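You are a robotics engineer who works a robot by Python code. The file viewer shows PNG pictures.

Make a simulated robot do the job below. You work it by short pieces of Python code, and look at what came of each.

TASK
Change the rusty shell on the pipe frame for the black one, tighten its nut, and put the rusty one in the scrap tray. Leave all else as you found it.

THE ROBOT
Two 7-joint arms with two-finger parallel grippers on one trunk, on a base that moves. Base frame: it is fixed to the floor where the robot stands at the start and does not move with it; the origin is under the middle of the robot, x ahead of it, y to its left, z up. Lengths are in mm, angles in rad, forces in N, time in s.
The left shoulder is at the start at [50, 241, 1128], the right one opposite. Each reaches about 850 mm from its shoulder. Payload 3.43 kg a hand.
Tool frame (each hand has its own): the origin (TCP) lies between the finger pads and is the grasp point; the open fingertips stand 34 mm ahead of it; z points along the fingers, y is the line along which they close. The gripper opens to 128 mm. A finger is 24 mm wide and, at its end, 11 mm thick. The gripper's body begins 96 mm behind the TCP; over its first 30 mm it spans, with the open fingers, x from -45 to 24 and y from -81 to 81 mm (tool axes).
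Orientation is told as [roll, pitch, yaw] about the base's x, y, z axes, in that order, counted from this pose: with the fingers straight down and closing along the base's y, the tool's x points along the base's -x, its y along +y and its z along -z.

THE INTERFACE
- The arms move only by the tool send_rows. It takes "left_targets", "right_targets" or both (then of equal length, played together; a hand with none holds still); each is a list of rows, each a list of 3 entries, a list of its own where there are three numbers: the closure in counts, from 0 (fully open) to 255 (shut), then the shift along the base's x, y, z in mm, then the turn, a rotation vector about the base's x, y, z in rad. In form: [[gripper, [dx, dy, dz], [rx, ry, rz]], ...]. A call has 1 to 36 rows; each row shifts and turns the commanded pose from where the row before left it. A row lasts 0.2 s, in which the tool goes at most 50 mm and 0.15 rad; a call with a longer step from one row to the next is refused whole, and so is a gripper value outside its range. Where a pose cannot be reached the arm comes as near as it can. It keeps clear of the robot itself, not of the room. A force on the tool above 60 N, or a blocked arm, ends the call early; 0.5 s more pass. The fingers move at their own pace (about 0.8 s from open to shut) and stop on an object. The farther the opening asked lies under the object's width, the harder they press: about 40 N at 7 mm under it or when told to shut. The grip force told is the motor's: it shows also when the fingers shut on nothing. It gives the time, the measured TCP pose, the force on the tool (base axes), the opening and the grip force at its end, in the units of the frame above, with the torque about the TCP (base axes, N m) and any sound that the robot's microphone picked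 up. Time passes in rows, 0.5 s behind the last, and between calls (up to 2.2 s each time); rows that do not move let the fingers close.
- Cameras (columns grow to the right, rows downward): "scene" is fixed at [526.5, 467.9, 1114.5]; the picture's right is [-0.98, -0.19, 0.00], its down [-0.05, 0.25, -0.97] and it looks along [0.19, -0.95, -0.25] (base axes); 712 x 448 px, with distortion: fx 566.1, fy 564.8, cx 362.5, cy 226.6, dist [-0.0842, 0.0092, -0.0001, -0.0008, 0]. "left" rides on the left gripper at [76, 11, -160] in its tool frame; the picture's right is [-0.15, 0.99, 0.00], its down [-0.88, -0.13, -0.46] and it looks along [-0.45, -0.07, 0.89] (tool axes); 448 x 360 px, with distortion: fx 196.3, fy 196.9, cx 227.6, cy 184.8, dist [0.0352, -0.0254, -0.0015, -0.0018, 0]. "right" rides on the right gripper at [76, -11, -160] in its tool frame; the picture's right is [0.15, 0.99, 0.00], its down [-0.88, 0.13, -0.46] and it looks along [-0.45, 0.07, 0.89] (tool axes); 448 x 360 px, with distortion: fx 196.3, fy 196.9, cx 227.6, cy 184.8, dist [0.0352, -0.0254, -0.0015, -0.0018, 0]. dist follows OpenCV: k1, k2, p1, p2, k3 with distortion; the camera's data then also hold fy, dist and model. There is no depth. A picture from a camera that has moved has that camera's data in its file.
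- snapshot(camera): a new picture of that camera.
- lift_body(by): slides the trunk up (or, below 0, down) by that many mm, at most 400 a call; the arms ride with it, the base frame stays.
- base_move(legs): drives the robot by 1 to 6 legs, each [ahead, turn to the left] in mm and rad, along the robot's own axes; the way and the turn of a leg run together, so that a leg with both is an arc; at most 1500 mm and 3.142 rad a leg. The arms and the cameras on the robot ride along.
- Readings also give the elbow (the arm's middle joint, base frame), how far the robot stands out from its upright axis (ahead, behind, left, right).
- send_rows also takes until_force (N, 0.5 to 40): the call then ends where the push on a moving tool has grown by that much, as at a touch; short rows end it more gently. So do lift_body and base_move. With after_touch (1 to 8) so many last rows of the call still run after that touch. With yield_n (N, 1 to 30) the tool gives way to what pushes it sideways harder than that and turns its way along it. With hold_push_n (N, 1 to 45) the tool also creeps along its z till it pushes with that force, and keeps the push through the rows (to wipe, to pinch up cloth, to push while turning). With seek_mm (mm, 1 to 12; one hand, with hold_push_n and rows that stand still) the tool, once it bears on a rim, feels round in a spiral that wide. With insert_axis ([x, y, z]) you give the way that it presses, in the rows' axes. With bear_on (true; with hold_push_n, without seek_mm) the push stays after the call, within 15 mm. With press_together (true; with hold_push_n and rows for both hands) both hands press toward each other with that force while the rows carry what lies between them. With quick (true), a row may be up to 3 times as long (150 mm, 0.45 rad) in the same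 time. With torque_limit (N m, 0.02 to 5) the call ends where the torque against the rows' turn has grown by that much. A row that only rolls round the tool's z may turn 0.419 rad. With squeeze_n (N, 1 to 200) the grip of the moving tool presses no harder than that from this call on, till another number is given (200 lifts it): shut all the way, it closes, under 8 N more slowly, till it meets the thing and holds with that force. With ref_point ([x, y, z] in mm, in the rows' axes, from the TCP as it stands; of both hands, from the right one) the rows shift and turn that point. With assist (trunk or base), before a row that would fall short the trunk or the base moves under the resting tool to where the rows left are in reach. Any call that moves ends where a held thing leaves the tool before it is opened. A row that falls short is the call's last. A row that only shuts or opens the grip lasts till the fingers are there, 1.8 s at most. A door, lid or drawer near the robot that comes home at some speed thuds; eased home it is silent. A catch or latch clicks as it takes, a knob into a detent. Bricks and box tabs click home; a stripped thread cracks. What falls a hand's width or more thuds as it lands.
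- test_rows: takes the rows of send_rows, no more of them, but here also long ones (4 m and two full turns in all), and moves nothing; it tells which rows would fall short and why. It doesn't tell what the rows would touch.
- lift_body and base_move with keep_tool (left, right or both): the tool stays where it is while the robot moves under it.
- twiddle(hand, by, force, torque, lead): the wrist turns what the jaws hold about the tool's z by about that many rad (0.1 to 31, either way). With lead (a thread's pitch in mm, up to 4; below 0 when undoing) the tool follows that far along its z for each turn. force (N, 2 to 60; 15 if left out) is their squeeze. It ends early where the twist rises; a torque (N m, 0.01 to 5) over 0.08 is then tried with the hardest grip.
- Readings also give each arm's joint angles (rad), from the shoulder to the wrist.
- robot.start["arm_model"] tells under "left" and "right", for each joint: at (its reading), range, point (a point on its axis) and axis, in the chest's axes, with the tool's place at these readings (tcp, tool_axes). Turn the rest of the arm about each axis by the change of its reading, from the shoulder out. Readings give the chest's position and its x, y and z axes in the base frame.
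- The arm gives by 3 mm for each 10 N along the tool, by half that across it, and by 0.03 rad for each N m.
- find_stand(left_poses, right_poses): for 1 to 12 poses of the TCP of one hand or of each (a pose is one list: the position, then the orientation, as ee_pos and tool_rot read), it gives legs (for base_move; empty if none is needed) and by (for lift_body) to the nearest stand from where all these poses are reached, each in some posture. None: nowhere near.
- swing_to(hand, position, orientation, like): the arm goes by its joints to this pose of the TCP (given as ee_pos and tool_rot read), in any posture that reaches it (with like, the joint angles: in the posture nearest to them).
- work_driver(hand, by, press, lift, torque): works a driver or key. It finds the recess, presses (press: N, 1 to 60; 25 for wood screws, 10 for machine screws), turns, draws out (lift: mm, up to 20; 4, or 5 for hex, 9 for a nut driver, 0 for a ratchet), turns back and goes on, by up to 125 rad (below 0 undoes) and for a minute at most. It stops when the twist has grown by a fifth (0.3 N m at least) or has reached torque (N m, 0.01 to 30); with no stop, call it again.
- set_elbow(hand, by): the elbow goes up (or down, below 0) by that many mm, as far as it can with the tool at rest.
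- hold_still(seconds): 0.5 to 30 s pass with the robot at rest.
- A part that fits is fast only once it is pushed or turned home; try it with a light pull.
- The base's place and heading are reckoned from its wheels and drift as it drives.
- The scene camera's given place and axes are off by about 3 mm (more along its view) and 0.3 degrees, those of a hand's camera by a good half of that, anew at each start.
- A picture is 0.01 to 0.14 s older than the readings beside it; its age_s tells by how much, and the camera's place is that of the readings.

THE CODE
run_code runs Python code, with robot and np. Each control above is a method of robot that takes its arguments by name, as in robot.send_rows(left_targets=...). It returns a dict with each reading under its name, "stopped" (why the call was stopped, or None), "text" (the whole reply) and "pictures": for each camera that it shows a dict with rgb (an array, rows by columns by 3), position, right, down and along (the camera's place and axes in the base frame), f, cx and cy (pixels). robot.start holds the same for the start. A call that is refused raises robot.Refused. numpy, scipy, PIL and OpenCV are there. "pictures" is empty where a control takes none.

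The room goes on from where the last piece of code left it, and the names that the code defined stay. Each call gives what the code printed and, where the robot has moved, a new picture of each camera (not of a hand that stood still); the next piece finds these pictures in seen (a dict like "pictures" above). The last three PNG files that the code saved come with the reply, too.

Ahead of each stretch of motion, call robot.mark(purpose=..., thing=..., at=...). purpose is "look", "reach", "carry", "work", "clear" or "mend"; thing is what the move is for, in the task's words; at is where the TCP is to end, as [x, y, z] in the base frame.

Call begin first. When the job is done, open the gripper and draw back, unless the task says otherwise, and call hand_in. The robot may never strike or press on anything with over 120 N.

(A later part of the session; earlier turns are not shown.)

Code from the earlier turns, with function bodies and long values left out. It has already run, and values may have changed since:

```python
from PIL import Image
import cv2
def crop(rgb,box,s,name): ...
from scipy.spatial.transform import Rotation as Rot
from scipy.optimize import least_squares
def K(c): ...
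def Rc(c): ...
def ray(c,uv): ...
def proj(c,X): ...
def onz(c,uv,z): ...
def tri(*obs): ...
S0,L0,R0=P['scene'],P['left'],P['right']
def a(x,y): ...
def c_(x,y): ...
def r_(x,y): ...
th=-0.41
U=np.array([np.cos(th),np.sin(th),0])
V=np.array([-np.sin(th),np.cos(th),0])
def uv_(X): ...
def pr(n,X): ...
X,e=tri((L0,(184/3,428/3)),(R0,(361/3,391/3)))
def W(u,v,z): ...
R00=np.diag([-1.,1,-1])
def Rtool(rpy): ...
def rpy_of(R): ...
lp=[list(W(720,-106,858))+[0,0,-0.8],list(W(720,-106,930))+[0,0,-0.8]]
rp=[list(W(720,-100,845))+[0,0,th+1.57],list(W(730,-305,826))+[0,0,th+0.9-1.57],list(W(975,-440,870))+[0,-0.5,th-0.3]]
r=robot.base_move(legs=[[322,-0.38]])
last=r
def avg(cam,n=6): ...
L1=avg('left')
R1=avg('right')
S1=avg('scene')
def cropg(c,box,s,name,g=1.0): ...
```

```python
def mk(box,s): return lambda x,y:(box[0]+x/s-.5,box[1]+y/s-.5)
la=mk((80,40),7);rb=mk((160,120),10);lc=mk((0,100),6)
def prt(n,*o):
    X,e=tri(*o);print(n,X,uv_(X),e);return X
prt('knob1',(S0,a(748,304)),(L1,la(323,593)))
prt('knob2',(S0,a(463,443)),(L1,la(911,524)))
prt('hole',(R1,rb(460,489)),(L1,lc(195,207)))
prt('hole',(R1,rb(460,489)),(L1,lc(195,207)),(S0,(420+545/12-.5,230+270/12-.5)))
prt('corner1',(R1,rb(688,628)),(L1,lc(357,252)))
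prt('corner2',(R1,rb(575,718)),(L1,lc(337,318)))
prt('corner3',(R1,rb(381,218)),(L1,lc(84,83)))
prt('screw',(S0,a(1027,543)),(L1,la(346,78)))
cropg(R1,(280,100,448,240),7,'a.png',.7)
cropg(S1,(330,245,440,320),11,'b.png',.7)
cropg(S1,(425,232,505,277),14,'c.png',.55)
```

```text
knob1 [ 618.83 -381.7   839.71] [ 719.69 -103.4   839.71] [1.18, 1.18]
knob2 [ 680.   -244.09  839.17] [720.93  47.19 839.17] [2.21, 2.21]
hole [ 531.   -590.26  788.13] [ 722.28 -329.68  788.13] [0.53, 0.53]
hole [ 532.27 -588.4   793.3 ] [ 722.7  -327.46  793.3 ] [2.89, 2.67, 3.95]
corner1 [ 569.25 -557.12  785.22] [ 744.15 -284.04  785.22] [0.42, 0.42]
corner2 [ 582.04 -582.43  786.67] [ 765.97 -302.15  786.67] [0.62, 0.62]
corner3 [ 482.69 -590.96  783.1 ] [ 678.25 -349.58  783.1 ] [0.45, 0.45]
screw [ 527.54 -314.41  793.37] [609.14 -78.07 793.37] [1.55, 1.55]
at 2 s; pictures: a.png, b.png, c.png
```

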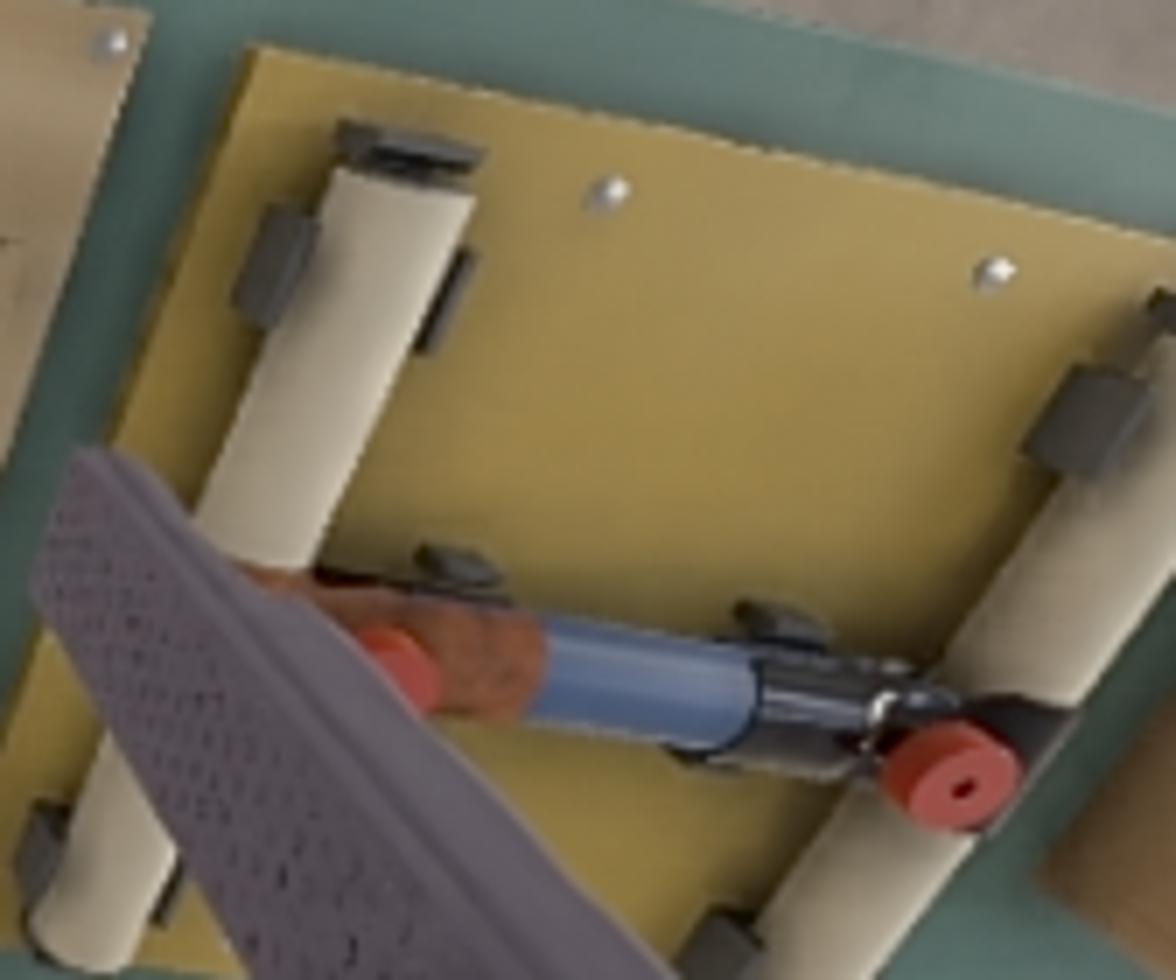

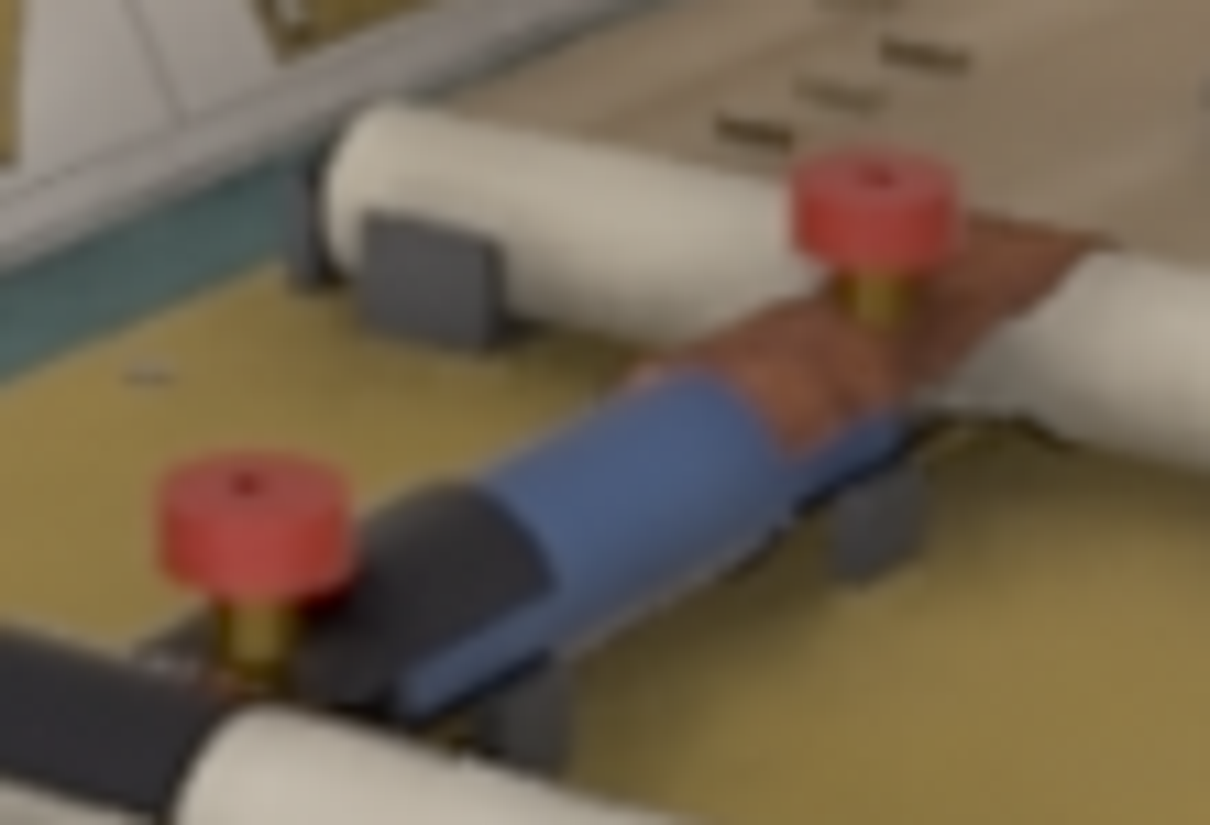

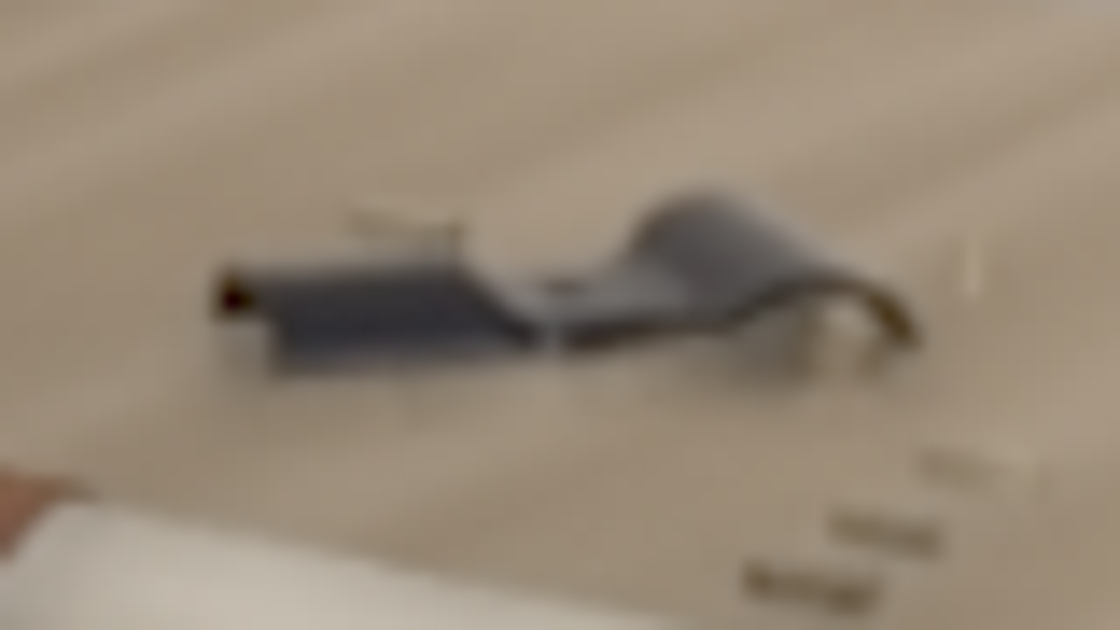

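```python
def pose(h,r=None):
    r=r or last; return np.array(r[h+'_ee_pos'],float),Rtool(r[h+'_tool_rot'])
def cnt(w): return int(round(np.clip(255*(1-w/128.),0,255)))
G={'left':0,'right':0}
def rows_path(h,pts,R1=None,g=None,n=None,vmax=38,wmax=.12,p0=None,R0=None,gspan=(0,1),rspan=(0,1)):
    """smooth path: Bezier with control points pts (last = goal)"""
    p,R=pose(h)
    if p0 is not None:p=np.array(p0,float)
    if R0 is not None:R=R0
    C=np.array([p]+[np.array(q,float) for q in pts])
    rv=Rot.from_matrix(R1@R.T).as_rotvec() if R1 is not None else np.zeros(3)
    from math import comb
    t=np.linspace(0,1,400);m=len(C)-1
    B=sum(comb(m,i)*(t**i*(1-t)**(m-i))[:,None]*C[i] for i in range(m+1))
    s=np.r_[0,np.cumsum(np.linalg.norm(np.diff(B,axis=0),axis=1))];Ln=s[-1]
    s=s/Ln if Ln>1e-6 else t
    g0=G[h];g=g0 if g is None else g
    for nn in ([n] if n else range(2,37)):
        k=np.linspace(0,1,nn+1);e=0.35*k+0.65*(3*k**2-2*k**3)
        Q=np.array([np.interp(e,s,B[:,j]) for j in range(3)]).T
        er=np.clip((e-rspan[0])/(rspan[1]-rspan[0]),0,1)
        d=np.diff(Q,axis=0);dr=np.diff(er)[:,None]*rv
        if np.linalg.norm(d,axis=1).max()<=vmax and np.linalg.norm(dr,axis=1).max()<=wmax:break
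    eg=np.clip((k[1:]-gspan[0])/(gspan[1]-gspan[0]),0,1)
    return [[int(round(g0+(g-g0)*eg[i])),d[i].tolist(),dr[i].tolist()] for i in range(len(d))]
def show(r,hs=('left','right')):
    print('t',r['t'],'stopped',r['stopped'])
    for l in r['text'].split('\n'):
        if l.startswith('t:') or l.startswith('chest axes') or l.startswith('robot x') or l.startswith('trunk travel'):continue
        if (l.startswith('left_') and 'left' not in hs) or (l.startswith('right_') and 'right' not in hs):continue
        print(l)
def send(left=None,right=None,**kw):
    global last
    if left is not None:kw['left_targets']=left
    if right is not None:kw['right_targets']=right
    r=robot.send_rows(**kw);last=r
    if left is not None:G['left']=left[-1][0]
    if right is not None:G['right']=right[-1][0]
    show(r,[h for h,x in(('left',left),('right',right)) if x is not None]);return r
rows=rows_path('left',[[640,-350,1010],[619,-382,915]],Rtool([0,0,-0.41]),cnt(48))
print(len(rows),robot.test_rows(left_targets=rows)['text'])
```

```text
8 left hand would fall short: row 6, 7, 8 (row 6: the arm would meet the robot's body; short by 8.0 mm and 0.0 rad; no clear posture reaches the last pose from here; it does with the tool turned by [-0.244, 0.105, 0.0] rad about the base axes; with assist the robot looks for a place from which the rows are in reach)
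at 2 s; pictures: scene
```

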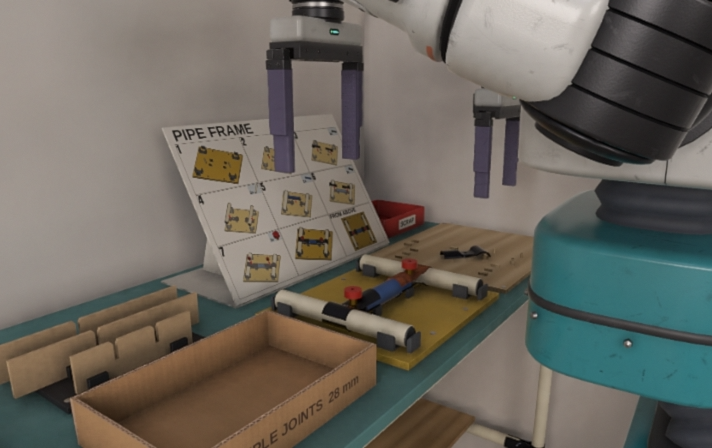

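```python
pR,RR=pose('right')
for yaw in [-0.41,0.4,1.16,-1.2]:
  for z in [915,858]:
    rows=rows_path('left',[[640,-350,1010],[619,-382,z]],Rtool([0,0,yaw]),cnt(48),n=20)
    rr=rows_path('right',[W(700,-420,960)],None,0,n=20)
    print(yaw,z,'alone:',robot.test_rows(left_targets=rows)['text'])
    print('   both:',robot.test_rows(left_targets=rows,right_targets=rr)['text'])
print(robot.find_stand(left_poses=[[619,-382,858,0,0,-.41],[619,-382,858,0,0,1.16],[619,-382,915,0,0,-.41]])['text'])
```

```text
-0.41 915 alone: left hand would fall short: row 16, 17, 18, 19, 20 (row 16: the arm would meet the robot's body; short by 12.0 mm and 0.0 rad; no clear posture reaches the last pose from here; it does with the tool turned by [-0.244, 0.105, 0.0] rad about the base axes; with assist the robot looks for a place from which the rows are in reach)
   both: left hand would fall short: row 16, 17, 18, 19, 20 (row 16: the arm would meet the robot's body; short by 12.0 mm and 0.0 rad; no clear posture reaches the last pose from here; it does with the tool turned by [-0.244, 0.105, 0.0] rad about the base axes; with assist the robot looks for a place from which the rows are in reach)
-0.41 858 alone: left hand would fall short: row 15, 16, 17, 18, 19, 20 (row 15: the arm would meet the robot's body; short by 8.0 mm and 0.0 rad; no clear posture reaches the last pose from here; it does with the tool turned by [-0.244, 0.105, 0.0] rad about the base axes; with assist the robot looks for a place from which the rows are in reach)
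   both: left hand would fall short: row 15, 16, 17, 18, 19, 20 (row 15: the arm would meet the robot's body; short by 8.0 mm and 0.0 rad; no clear posture reaches the last pose from here; it does with the tool turned by [-0.244, 0.105, 0.0] rad about the base axes; with assist the robot looks for a place from which the rows are in reach)
0.4 915 alone: left hand would fall short: row 15, 17, 18, 19, 20 (row 15: the arm would meet the robot's body; short by 12.0 mm and 0.035 rad; no clear posture reaches the last pose from here; it does with the tool turned by [-0.244, -0.105, 0.0] rad about the base axes; with assist the robot looks for a place from which the rows are in reach)
   both: left hand would fall short: row 15, 17, 18, 19, 20 (row 15: the arm would meet the robot's body; short by 12.0 mm and 0.035 rad; no clear posture reaches the last pose from here; it does with the tool turned by [-0.244, -0.105, 0.0] rad about the base axes; with assist the robot looks for a place from which the rows are in reach)
0.4 858 alone: left hand would fall short: row 15, 16, 17, 19, 20 (row 15: the arm would meet the robot's body; short by 15.0 mm and 0.052 rad; no clear posture reaches the last pose from here; it does with the tool turned by [-0.244, -0.105, 0.0] rad about the base axes; with assist the robot looks for a place from which the rows are in reach)
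   both: left hand would fall short: row 15, 16, 17, 19, 20 (row 15: the arm would meet the robot's body; short by 15.0 mm and 0.052 rad; no clear posture reaches the last pose from here; it does with the tool turned by [-0.244, -0.105, 0.0] rad about the base axes; with assist the robot looks for a place from which the rows are in reach)
1.16 915 alone: left hand would fall short: row 15, 16, 17, 19, 20 (row 15: the arm would meet the robot's body; short by 6.0 mm and 0.035 rad; no clear posture reaches the last pose from here; it does with the tool turned by [-0.244, -0.087, 0.0] rad about the base axes; with assist the robot looks for a place from which the rows are in reach)
   both: left hand would fall short: row 15, 16, 17, 19, 20 (row 15: the arm would meet the robot's body; short by 6.0 mm and 0.035 rad; no clear posture reaches the last pose from here; it does with the tool turned by [-0.244, -0.087, 0.0] rad about the base axes; with assist the robot looks for a place from which the rows are in reach)
1.16 858 alone: left hand would fall short: row 15, 16, 17, 19, 20 (row 15: the arm would meet the robot's body; short by 15.0 mm and 0.087 rad; no clear posture reaches the last pose from here; it does with the tool turned by [-0.244, -0.087, 0.0] rad about the base axes; with assist the robot looks for a place from which the rows are in reach)
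   both: left hand would fall short: row 15, 16, 17, 19, 20 (row 15: the arm would meet the robot's body; short by 15.0 mm and 0.087 rad; no clear posture reaches the last pose from here; it does with the tool turned by [-0.244, -0.087, 0.0] rad about the base axes; with assist the robot looks for a place from which the rows are in reach)
-1.2 915 alone: left hand would fall short: row 16, 17, 18, 19, 20 (row 16: the arm would meet the robot's body; short by 12.0 mm and 0.035 rad; no clear posture reaches the last pose from here; it does with the tool turned by [-0.087, 0.244, 0.0] rad about the base axes; with assist the robot looks for a place from which the rows are in reach)
   both: left hand would fall short: row 16, 17, 18, 19, 20 (row 16: the arm would meet the robot's body; short by 12.0 mm and 0.035 rad; no clear posture reaches the last pose from here; it does with the tool turned by [-0.087, 0.244, 0.0] rad about the base axes; with assist the robot looks for a place from which the rows are in reach)
-1.2 858 alone: left hand would fall short: row 15, 16, 17, 19, 20 (row 15: the arm would meet the robot's body; short by 14.0 mm and 0.035 rad; no clear posture reaches the last pose from here; it does with the tool turned by [-0.087, 0.244, 0.0] rad about the base axes; with assist the robot looks for a place from which the rows are in reach)
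   both: left hand would fall short: row 15, 16, 17, 19, 20 (row 15: the arm would meet the robot's body; short by 14.0 mm and 0.035 rad; no clear posture reaches the last pose from here; it does with the tool turned by [-0.087, 0.244, 0.0] rad about the base axes; with assist the robot looks for a place from which the rows are in reach)
legs: [[0.0, -0.785], [106.1, 0.0], [0.0, 0.785]]
by: 0.0
at 2 s; pictures: scene
```

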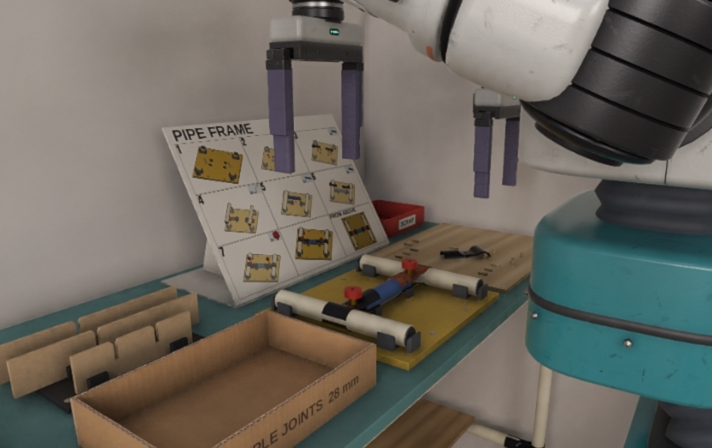

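```python
B=np.array([314,-59.6,0])
def virt(X,d): return B+Rot.from_rotvec([0,0,-d]).apply(np.array(X,float)-B)
for d in [-0.1,-0.14,-0.18,-0.22,-0.26]:
  for z in [915,845]:
    X=virt([619,-382,z],d)
    rows=rows_path('left',[X+[10,20,100],X],Rtool([0,0,-0.41-d]),cnt(48),n=20)
    print(d,z,robot.test_rows(left_targets=rows)['text'][:150])
  for tilt in [0.3,0.45,0.6]:
    X=virt(W(975,-440,850),d)
    rr=rows_path('right',[X+[0,0,100],X],Rtool([0,-tilt,th-0.3-d]),0,n=20)
    print('    tray',tilt,robot.test_rows(right_targets=rr)['text'][:150])
for n,p in [('tray nr bottom',lc(70,706)),('tray nl bottom',lc(410,680))]: pr(n,onz(L1,p,780))
prt('tray far right top',(L1,lc(155,1003)),(S0,a(570,3)))
for n,p in [('nr top',lc(-15,772)),('nl top',lc(355,742)),('fr top',lc(155,1003))]: pr(n,onz(L1,p,825))
prt('sign corner',(L1,lc(447,619)),(S0,(389,243)))
```

```text
-0.1 915 every row is in reach
-0.1 845 every row is in reach
    tray 0.3 right hand would fall short: row 15, 16, 17, 18, 19 (row 15: joint 1, 2, 7 at its end (1 is at the shoulder); short by 13.0 mm and 0.0 rad; no clear p
    tray 0.45 right hand would fall short: row 16, 17, 18, 19 (row 16: joint 1, 2, 7 at its end (1 is at the shoulder); short by 5.0 mm and 0.0 rad; another posture
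    tray 0.6 right hand would fall short: row 18, 19, 20 (row 18: joint 1, 2 at its end (1 is at the shoulder); short by 12.0 mm and 0.017 rad; another posture of 
-0.14 915 every row is in reach
-0.14 845 every row is in reach
    tray 0.3 right hand would fall short: row 15, 16, 17, 18, 19 (row 15: joint 1, 2, 7 at its end (1 is at the shoulder); short by 26.0 mm and 0.017 rad; no clear
    tray 0.45 right hand would fall short: row 16, 17, 18, 19 (row 16: joint 1, 2 at its end (1 is at the shoulder); short by 20.0 mm and 0.017 rad; another posture
    tray 0.6 right hand would fall short: row 17, 18, 19 (row 17: joint 1, 2 at its end (1 is at the shoulder); short by 14.0 mm and 0.017 rad; another posture of 
-0.18 915 every row is in reach
-0.18 845 every row is in reach
    tray 0.3 right hand would fall short: row 14, 15, 16, 17, 18, 19 (row 14: joint 1, 2 at its end (1 is at the shoulder); short by 16.0 mm and 0.017 rad; no clea
    tray 0.45 right hand would fall short: row 15, 16, 17, 18, 19 (row 15: joint 1, 2 at its end (1 is at the shoulder); short by 13.0 mm and 0.017 rad; another pos
    tray 0.6 right hand would fall short: row 16, 17, 18, 19 (row 16: joint 1, 2 at its end (1 is at the shoulder); short by 10.0 mm and 0.017 rad; another posture
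-0.22 915 every row is in reach
-0.22 845 every row is in reach
    tray 0.3 right hand would fall short: row 13, 14, 15, 16, 17, 18, 19 (row 13: joint 1, 2 at its end (1 is at the shoulder); short by 4.0 mm and 0.0 rad; no cle
    tray 0.45 right hand would fall short: row 15, 16, 17, 18, 19 (row 15: joint 1, 2 at its end (1 is at the shoulder); short by 29.0 mm and 0.017 rad; another pos
    tray 0.6 right hand would fall short: row 15, 16, 17, 18, 19 (row 15: joint 1, 2 at its end (1 is at the shoulder); short by 4.0 mm and 0.0 rad; another postur
-0.26 915 every row is in reach
-0.26 845 every row is in reach
    tray 0.3 right hand would fall short: row 13, 14, 15, 16, 17, 18, 19 (row 13: joint 1, 2 at its end (1 is at the shoulder); short by 18.0 mm and 0.017 rad; no 
    tray 0.45 right hand would fall short: row 14, 15, 16, 17, 18, 19 (row 14: joint 1, 2 at its end (1 is at the shoulder); short by 19.0 mm and 0.017 rad; no clea
    tray 0.6 right hand would fall short: row 15, 16, 17, 18, 19 (row 15: joint 1, 2 at its end (1 is at the shoulder); short by 20.0 mm and 0.017 rad; another pos
tray nr bottom [ 636.9  -838.46  780.  ] [ 918.33 -515.09  780.  ]
tray nl bottom [ 702.54 -696.61  780.  ] [ 921.99 -358.84  780.  ]
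tray far right top [ 761.99 -882.48  828.64] [1050.6  -505.6   828.64] [4.61, 4.61]
nr top [ 640.12 -833.18  825.  ] [ 919.18 -508.96  825.  ]
nl top [ 706.33 -685.7   825.  ] [ 921.11 -347.32  825.  ]
fr top [ 758.61 -890.74  825.  ] [1050.79 -514.53  825.  ]
sign corner [ 690.27 -648.45  788.41] [ 891.54 -319.56  788.41] [1.68, 1.68]
at 2 s; pictures: scene
```

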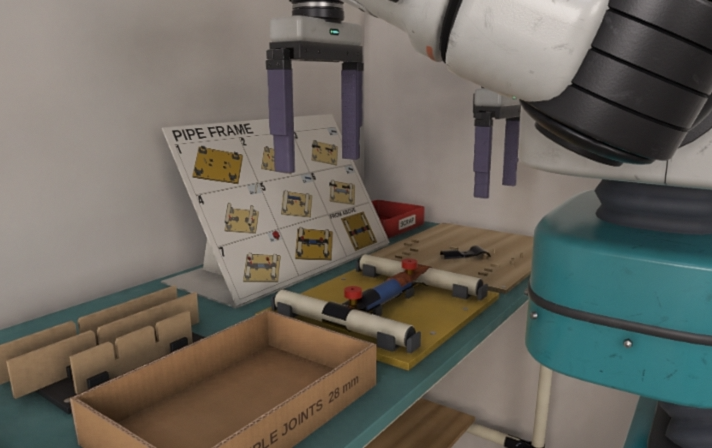

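```python
AM=robot.start['arm_model']
def fk(h,q):
    m=AM[h];R=np.eye(3);t=np.zeros(3);pts=[]
    for i in range(7):
        p=np.array(m['point'][i]);ax=np.array(m['axis'][i]);ax=ax/np.linalg.norm(ax)
        pts.append(R@p+t)
        Ri=Rot.from_rotvec(ax*(q[i]-m['at'][i])).as_matrix()
        t=R@(p-Ri@p)+t;R=R@Ri
    return R@np.array(m['tcp'])+t,R@np.array(m['tool_axes']).T,np.array(pts)
def ik(h,X,R,q0,ch,hd,ez=None):
    Rz=Rot.from_rotvec([0,0,hd]).as_matrix();Xc=Rz.T@(X-ch);Rc_=Rz.T@R
    lo,hi=np.array(AM[h]['range']).T
    def f(q):
        p,Rq,pts=fk(h,q)
        return np.r_[p-Xc,300*Rot.from_matrix(Rq@Rc_.T).as_rotvec(),0.3*(q-q0),0 if ez is None else 0.02*(pts[3,2]+ch[2]-ez)]
    s=least_squares(f,np.clip(q0,lo+.06,hi-.06),bounds=(lo+.05,hi-.05))
    p,Rq,pts=fk(h,s.x);return s.x,np.linalg.norm(s.fun[:6]),uv_(Rz@pts[3]+ch)
ch=np.array([314,-59.6,1127.2]);hd=-0.383-0.15
def tilt(R,ang,dirang):
    d=np.array([np.cos(dirang),np.sin(dirang),0]);return Rot.from_rotvec(np.cross([0,0,-1],d)*ang).as_matrix()@R
q0=np.array([0.9,0.9,-0.5,1.8,-1.0,1.6,-0.8])
for n,X,R in [('hover',W(720,-75,900),Rtool([0,0,th-1.57])),('rusty',W(720,-75,843),Rtool([0,0,th-1.57])),('black',W(742,-308,820),Rtool([0,0,th-2.3]))]+[('tray%.2f'%t,W(960,-410,825),tilt(Rtool([0,0,th-1.57]),t,th-.2)) for t in (.3,.4,.5,.6)]+[('trayup%.2f'%t,W(950,-410,890),tilt(Rtool([0,0,th-1.57]),t,th-.2)) for t in (.4,.5)]:
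    print(n,*ik('right',X,R,q0,ch,hd,1050))
for fw,d in [(0,-.15),(20,-.15),(30,-.15),(40,-.15),(40,-.2),(30,-.12)]:
  for z in [915,845]:
    X=virt(np.array([619,-382,z])-fw*np.array([np.cos(-.383+d/2),np.sin(-.383+d/2),0]),d)
    rows=rows_path('left',[X+[10,20,100],X],Rtool([0,0,0.8-d]),cnt(48),n=20)
    print(fw,d,z,robot.test_rows(left_targets=rows)['text'][:150])
```

```text
hover [ 1.27  0.47 -1.18  1.84 -1.77  1.88 -0.41] 0.0004914465949186939 [ 588.7  -331.46 1049.79]
rusty [ 1.28  0.51 -1.37  1.83 -1.81  1.69 -0.41] 0.000556150937631225 [ 582.58 -340.85 1049.3 ]
black [ 1.1   0.98 -1.16  1.68 -1.82  1.61 -0.32] 0.0005195337253776105 [ 472.26 -440.78 1049.01]
tray0.30 [ 1.29  0.37 -0.67  0.37 -2.38  1.28 -1.82] 0.022839831648490346 [ 603.78 -309.71 1061.26]
tray0.40 [ 1.25  0.57 -1.06  0.71 -2.06  1.18 -1.61] 0.0022782010483819097 [ 571.27 -357.38 1050.65]
tray0.50 [ 1.23  0.68 -1.18  0.89 -2.02  1.05 -1.48] 0.0011493181119608651 [ 548.91 -383.09 1049.52]
tray0.60 [ 1.21  0.76 -1.26  1.03 -2.05  0.93 -1.37] 0.0008103853836749901 [ 530.57 -400.49 1048.99]
trayup0.40 [ 1.23  0.59 -0.79  0.86 -2.24  1.4  -1.61] 0.0024670107906581786 [ 565.46 -365.39 1052.22]
trayup0.50 [ 1.21  0.7  -0.93  1.03 -2.15  1.27 -1.49] 0.001184236500654249 [ 541.99 -390.49 1050.68]
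0 -0.15 915 every row is in reach
0 -0.15 845 every row is in reach
20 -0.15 915 every row is in reach
20 -0.15 845 every row is in reach
30 -0.15 915 every row is in reach
30 -0.15 845 every row is in reach
40 -0.15 915 every row is in reach
40 -0.15 845 every row is in reach
40 -0.2 915 every row is in reach
40 -0.2 845 every row is in reach
30 -0.12 915 every row is in reach
30 -0.12 845 every row is in reach
at 2 s; pictures: scene
```

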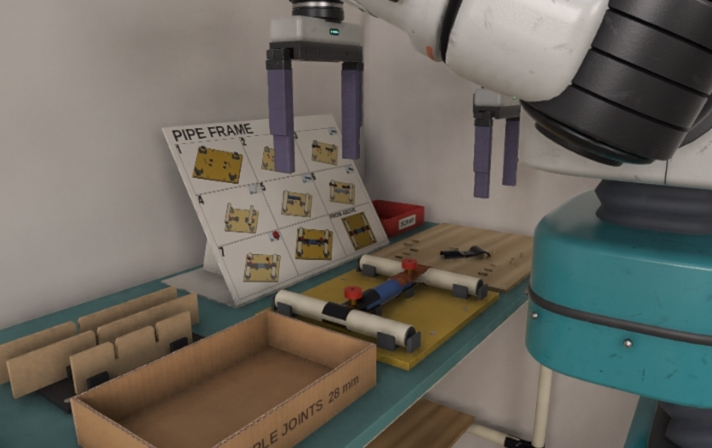

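```python
robot.mark(purpose="reach",thing="nut of the rusty shell",at=[619,-382,910])
last=robot.base_move(legs=[[20,-0.16]]);show(last)
L2=avg('left');R2=avg('right');S2=avg('scene');rd2=last
rows=rows_path('left',[[625,-372,1000],[619,-382,910]],Rtool([0,0,-0.41]),cnt(48))
t=robot.test_rows(left_targets=rows)['text'];print(t)
if t.startswith('every') and not last['stopped']:
    rd3=send(left=rows)
    L3=avg('left');R3=avg('right');S3=avg('scene')
    cropg(L3,(150,70,300,200),8,'a.png',.8);cropg(R2,(150,100,448,260),4,'b.png',.7);cropg(S3,(340,170,470,310),7,'c.png',.7)
```

```text
t 3.6 stopped None
left_ee_pos: [703.7, -304.4, 1041.8]
left_tool_rot: [0.0, -0.002, -0.544]
left_force: [-0.1, 0.1, 0.1]
left_wrist_torque: [-0.03, -0.01, 0.03]
left_gripper_width: 127.9
left_gripper_force: 0.0
left_joint angles: [1.972, 0.161, -1.614, 1.426, -1.182, 1.649, -1.869]
left_elbow: [759.2, -11.7, 1247.9]
right_ee_pos: [423.5, -567.7, 958.9]
right_tool_rot: [-0.001, -0.001, -0.546]
right_force: [0.6, 0.1, -0.7]
right_wrist_torque: [-0.03, 0.0, -0.02]
right_gripper_width: 128.2
right_gripper_force: 0.0
right_joint angles: [-0.115, 1.892, 0.183, 2.147, -1.269, 1.447, -2.536]
right_elbow: [120.5, -566.8, 1225.6]
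stands out: [486.0, 280.0, 329.0, 605.0]
chest position: [332.5, -68.3, 1128.4]
every row is in reach
t 5.5 stopped None
left_ee_pos: [619.2, -384.1, 910.8]
left_tool_rot: [0.004, 0.0, -0.411]
left_force: [-0.1, 0.0, 0.6]
left_wrist_torque: [0.01, 0.0, 0.02]
left_gripper_width: 48.2
left_gripper_force: 0.1
left_joint angles: [1.773, -0.161, -1.749, 1.297, -1.316, 1.429, -1.581]
left_elbow: [719.2, -102.9, 1183.3]
left joints allow a turn about the tool's z of: [1.396, -3.665]
stands out: [457.0, 280.0, 299.0, 606.0]
chest position: [332.3, -68.8, 1128.4]
at 5 s; pictures: scene, right, left, a.png, b.png, c.png
```

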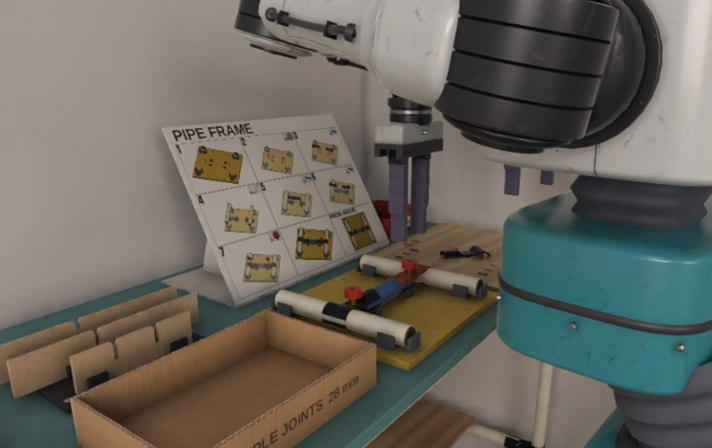

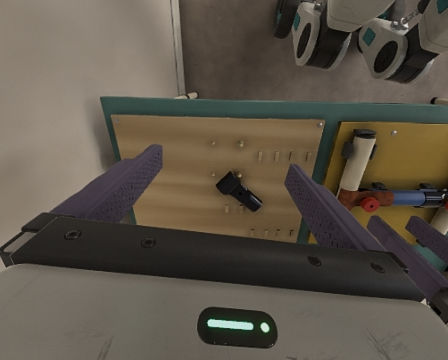

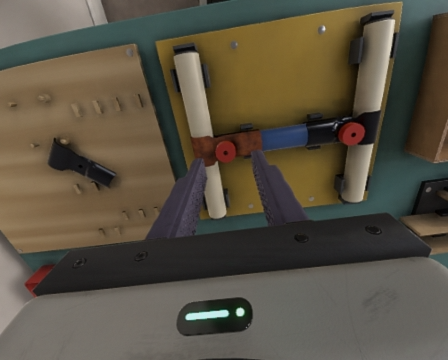

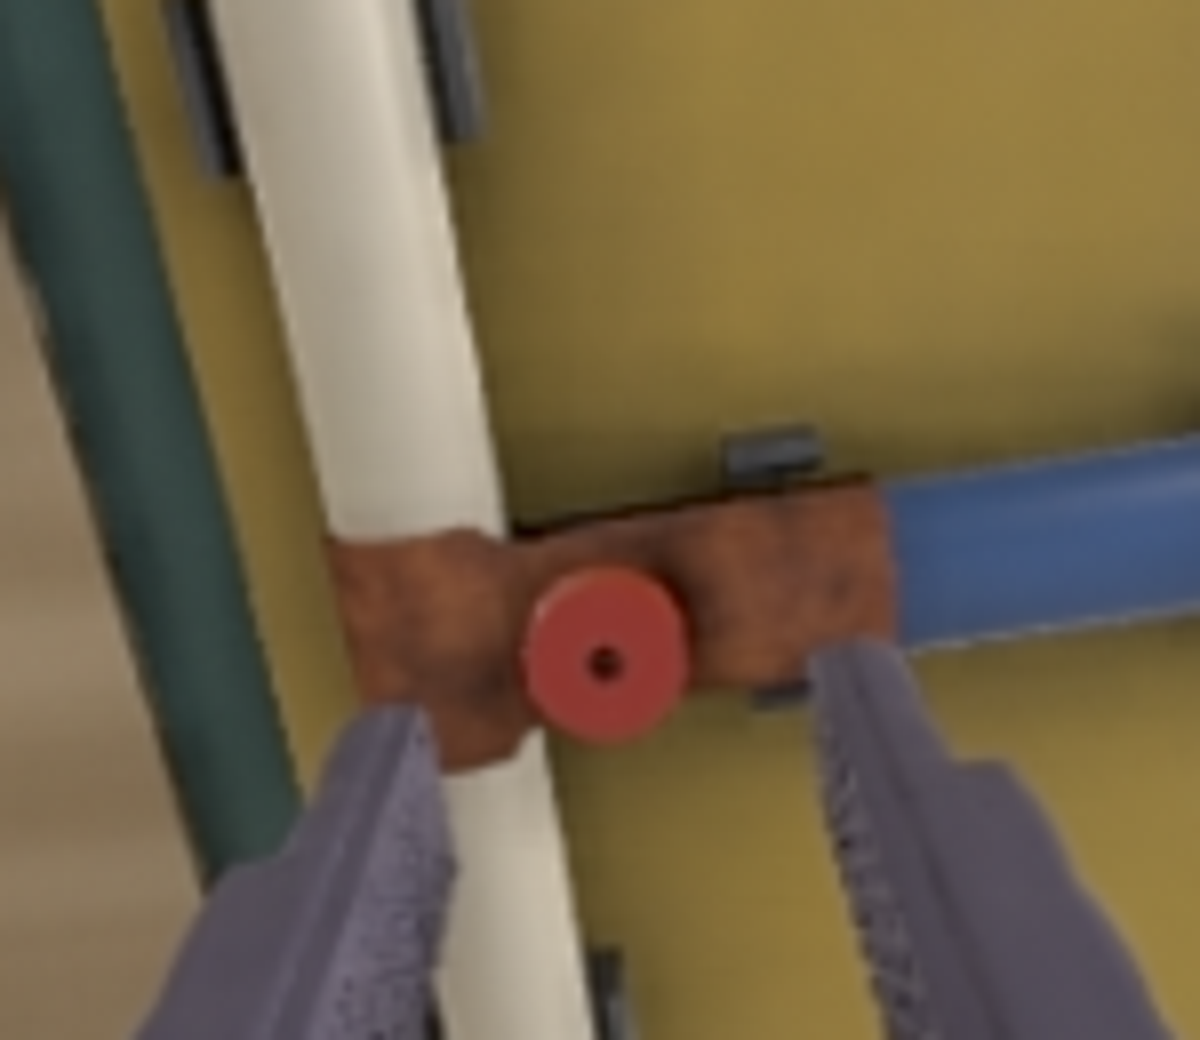

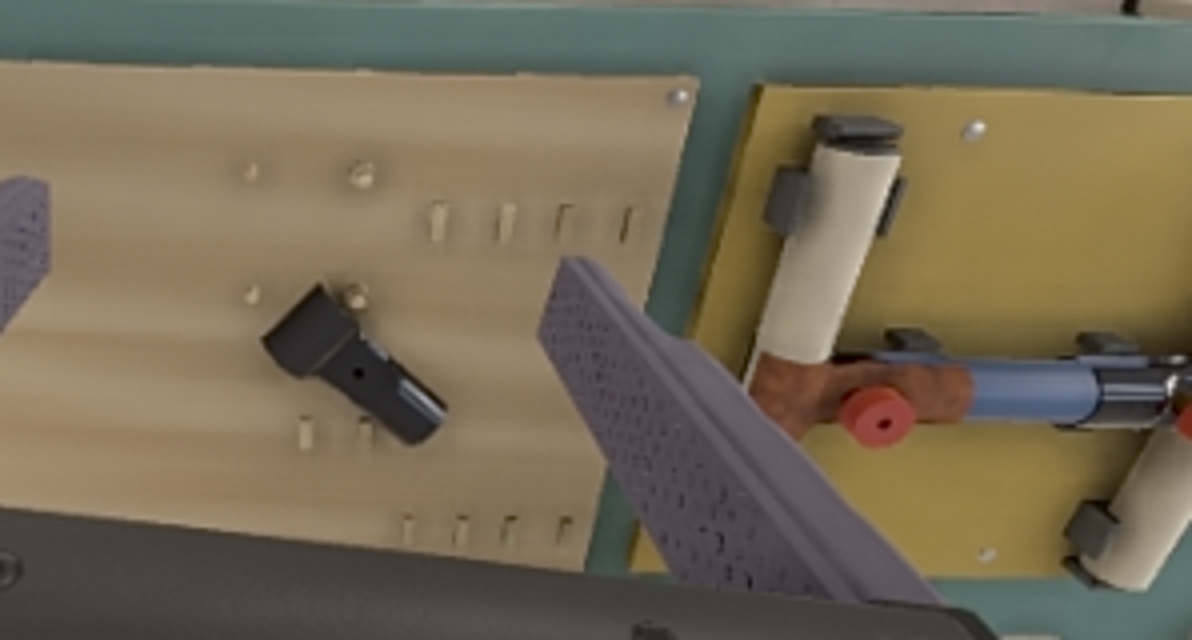

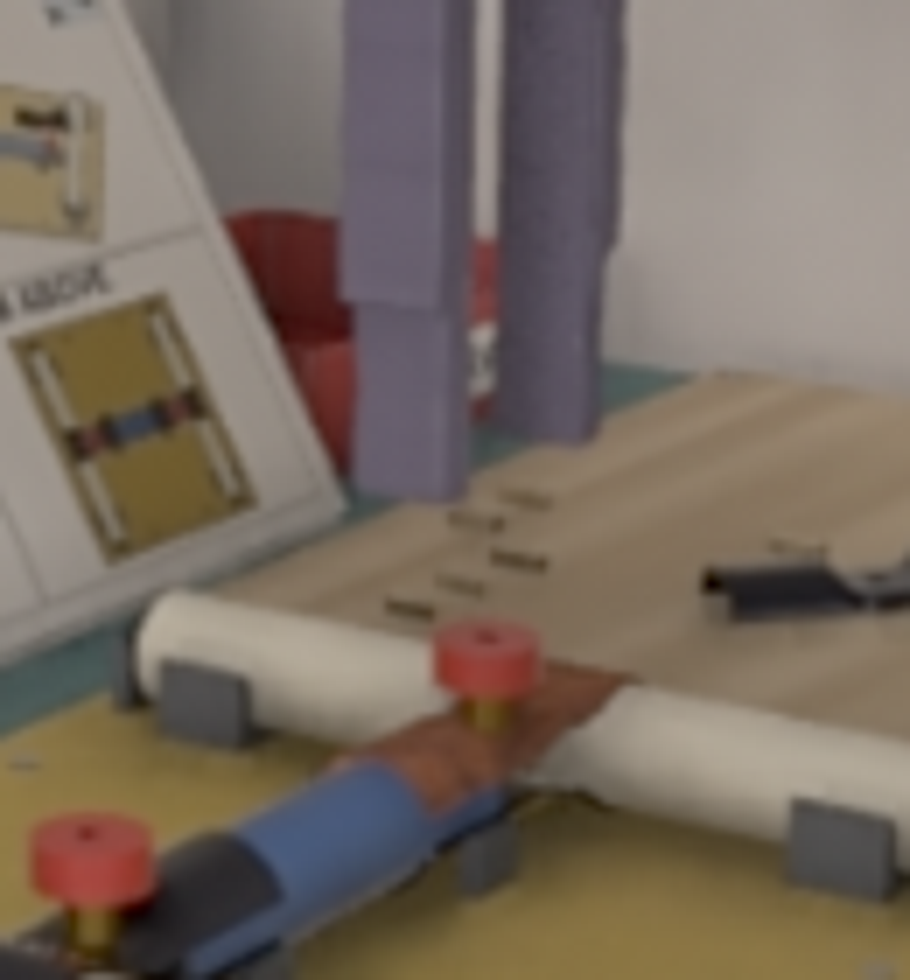

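```python
views={'S':S3,'L0':L0,'R0':R0,'L1':L1,'R1':R1,'L2':L2,'R3':R3,'L3':L3}
l3=mk((150,70),8)
F={'k1':tri((L3,l3(604,663)),(R3,(370.5,205.3)))[0],
   'k2':onz(L3,(352,134),834),'s1':onz(L3,(234,45),790),'s2':onz(L3,(322,30),790),'s3':onz(L3,(252,199),790),'s4':onz(L3,(316,192),790),
   'b1':onz(L3,(130,52),786),'h':onz(L3,(79,165),790)}
print(F)
from PIL import ImageDraw
def sheet(views,F,name,hw=8,s=9,obs=None,g=.6):
    im=Image.new('RGB',(len(F)*(2*hw*s+4),len(views)*(2*hw*s+4)))
    for i,(vn,c) in enumerate(views.items()):
        for j,(fn,X) in enumerate(F.items()):
            p=proj(c,X)[0]
            if obs is not None:
                if (vn,fn) not in obs: continue
                p=obs[vn,fn]
            H,Wd=c['rgb'].shape[:2]
            if not(0<p[0]<Wd and 0<p[1]<H):continue
            x0,y0=int(round(p[0]))-hw,int(round(p[1]))-hw
            t=Image.fromarray((255*(np.asarray(c['rgb'],float)/255)**g).astype(np.uint8)).crop((x0,y0,x0+2*hw,y0+2*hw)).resize((2*hw*s,2*hw*s),Image.BICUBIC)
            d=ImageDraw.Draw(t);cx,cy=(p[0]-x0+.5)*s,(p[1]-y0+.5)*s
            d.line([cx-4,cy,cx+4,cy],fill=(0,255,0));d.line([cx,cy-4,cx,cy+4],fill=(0,255,0));d.text((2,2),vn+' '+fn,fill=(255,255,255))
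            im.paste(t,(j*(2*hw*s+4),i*(2*hw*s+4)))
    im.save(name)
def blob(c,p,kind,sr=4):
    rgb=np.asarray(c['rgb'],float)
    if kind=='k': I=-rgb[...,0]
    elif kind=='h': I=-rgb.mean(2)
    else: I=255*rgb[...,2]/(rgb[...,0]+5)
    D=cv2.GaussianBlur(I,(0,0),1.0)-cv2.GaussianBlur(I,(0,0),1.8)
    if kind=='h': D=cv2.GaussianBlur(np.maximum(I,-40),(0,0),1.0)-cv2.GaussianBlur(np.maximum(I,-40),(0,0),1.8)
    x,y=int(round(p[0])),int(round(p[1]))
    if x<sr+1 or y<sr+1 or x>=I.shape[1]-sr-1 or y>=I.shape[0]-sr-1:return None
    w=D[y-sr:y+sr+1,x-sr:x+sr+1];j,i=np.unravel_index(w.argmax(),w.shape);x+=i-sr;y+=j-sr
    dx=.5*(D[y,x-1]-D[y,x+1])/(D[y,x-1]-2*D[y,x]+D[y,x+1]);dy=.5*(D[y-1,x]-D[y+1,x])/(D[y-1,x]-2*D[y,x]+D[y+1,x])
    return np.array([x+dx,y+dy])
obs={}
for vn,c in views.items():
    for fn,X in F.items():
        b=blob(c,proj(c,X)[0],fn[0],3 if fn[0] in 'kh' else 4)
        if b is not None: obs[vn,fn]=b
sheet(views,F,'a.png',obs=obs)
```

```text
{'k1': array([ 616.75, -386.6 ,  831.95]), 'k2': array([ 676.7 , -245.49,  834.  ]), 's1': array([ 523.74, -315.56,  790.  ]), 's2': array([ 564.6 , -223.14,  790.  ]), 's3': array([ 718.65, -397.92,  790.  ]), 's4': array([ 762.18, -303.05,  790.  ]), 'b1': array([ 463.93, -424.66,  786.  ]), 'h': array([ 528.54, -590.39,  790.  ])}
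at 5 s; pictures: a.png
```

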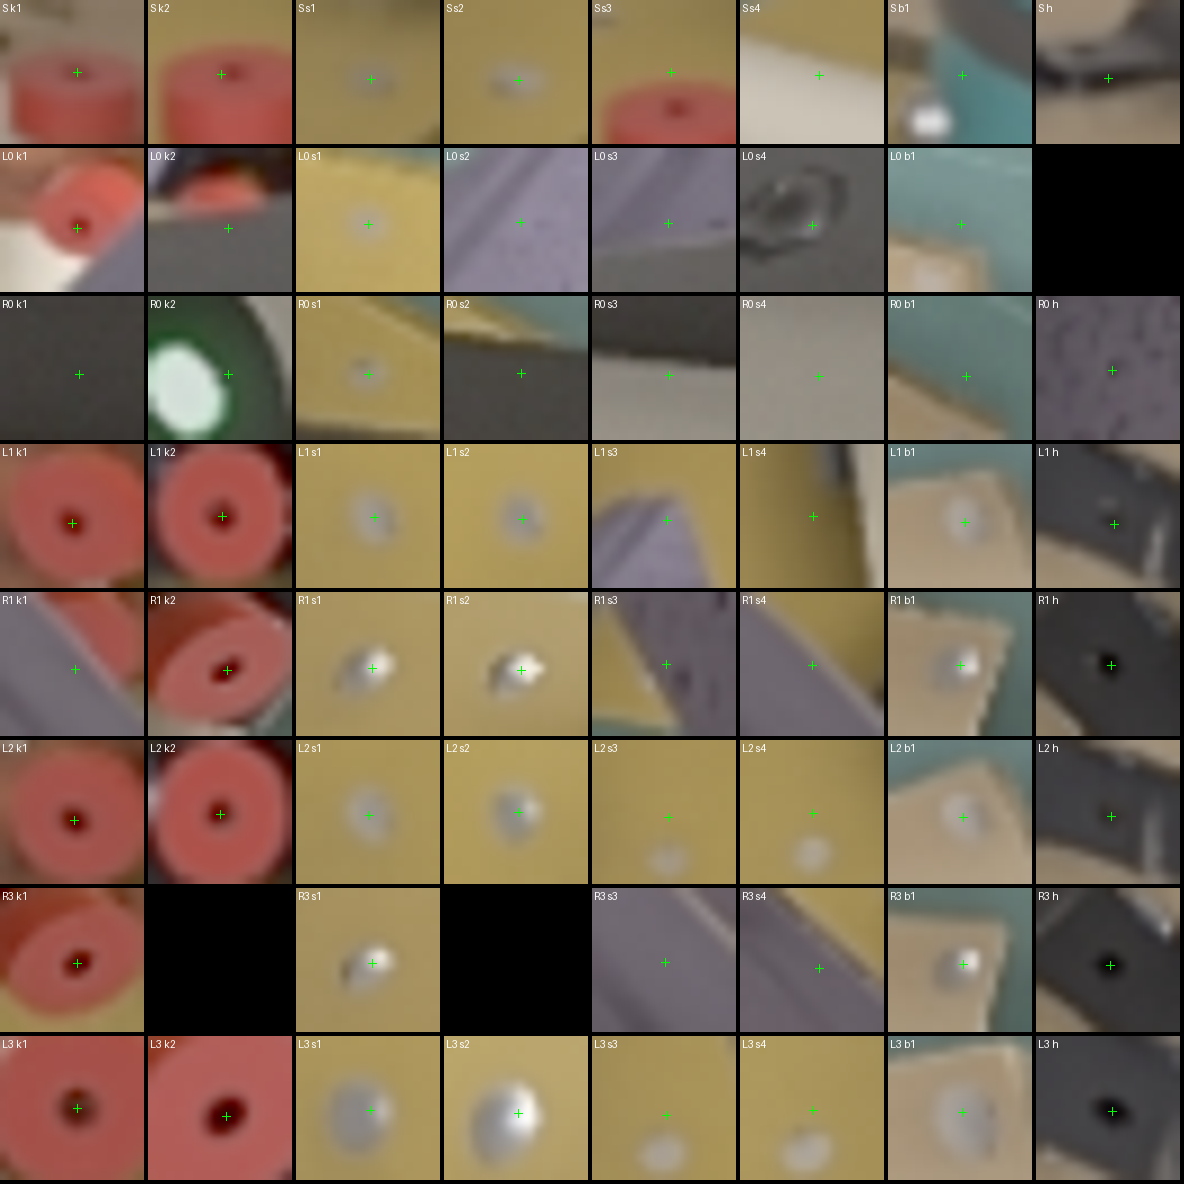

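```python
def tipc(w,hx=12,z=34):
    return np.array([[sx*hx,sy*(w/2+o),z] for sy in(-1,1) for o in (0,11) for sx in (1,-1)])
def over(c,box,s,name,pts=(),lines=(),g=.7,col=(0,255,0)):
    t=Image.fromarray((255*(np.asarray(c['rgb'],float)/255)**g).astype(np.uint8)).crop(box);t=t.resize((int(t.width*s),int(t.height*s)),Image.BICUBIC)
    d=ImageDraw.Draw(t)
    f=lambda X:(proj(c,X)-np.array(box[:2])+.5)*s
    if len(pts):
        for x,y in f(pts): d.ellipse([x-2,y-2,x+2,y+2],outline=col)
    for l in lines: d.line([tuple(q) for q in f(l)],fill=col)
    if name:t.save(name)
    return t
def flines(h,r):
    p,R=pose(h,r);w=r[h+'_gripper_width'];L=[]
    for sy in(-1,1):
        L.append(np.array([[12,sy*w/2,-5],[12,sy*w/2,34],[-12,sy*w/2,34],[-12,sy*w/2,-5]])@R.T+p)
        L.append(np.array([[12,sy*w/2,34],[12,sy*(w/2+11),34],[-12,sy*(w/2+11),34],[-12,sy*w/2,34]])@R.T+p)
    return L
over(L3,(180,130,290,200),11,'a.png',lines=flines('left',rd3))
over(S3,(380,200,440,280),12,'b.png',lines=flines('left',rd3),pts=[F['k1']])
over(R0,(130,130,320,210),7,'c.png',lines=flines('right',robot.start))
```

```text
at 5 s; pictures: a.png, b.png, c.png
```

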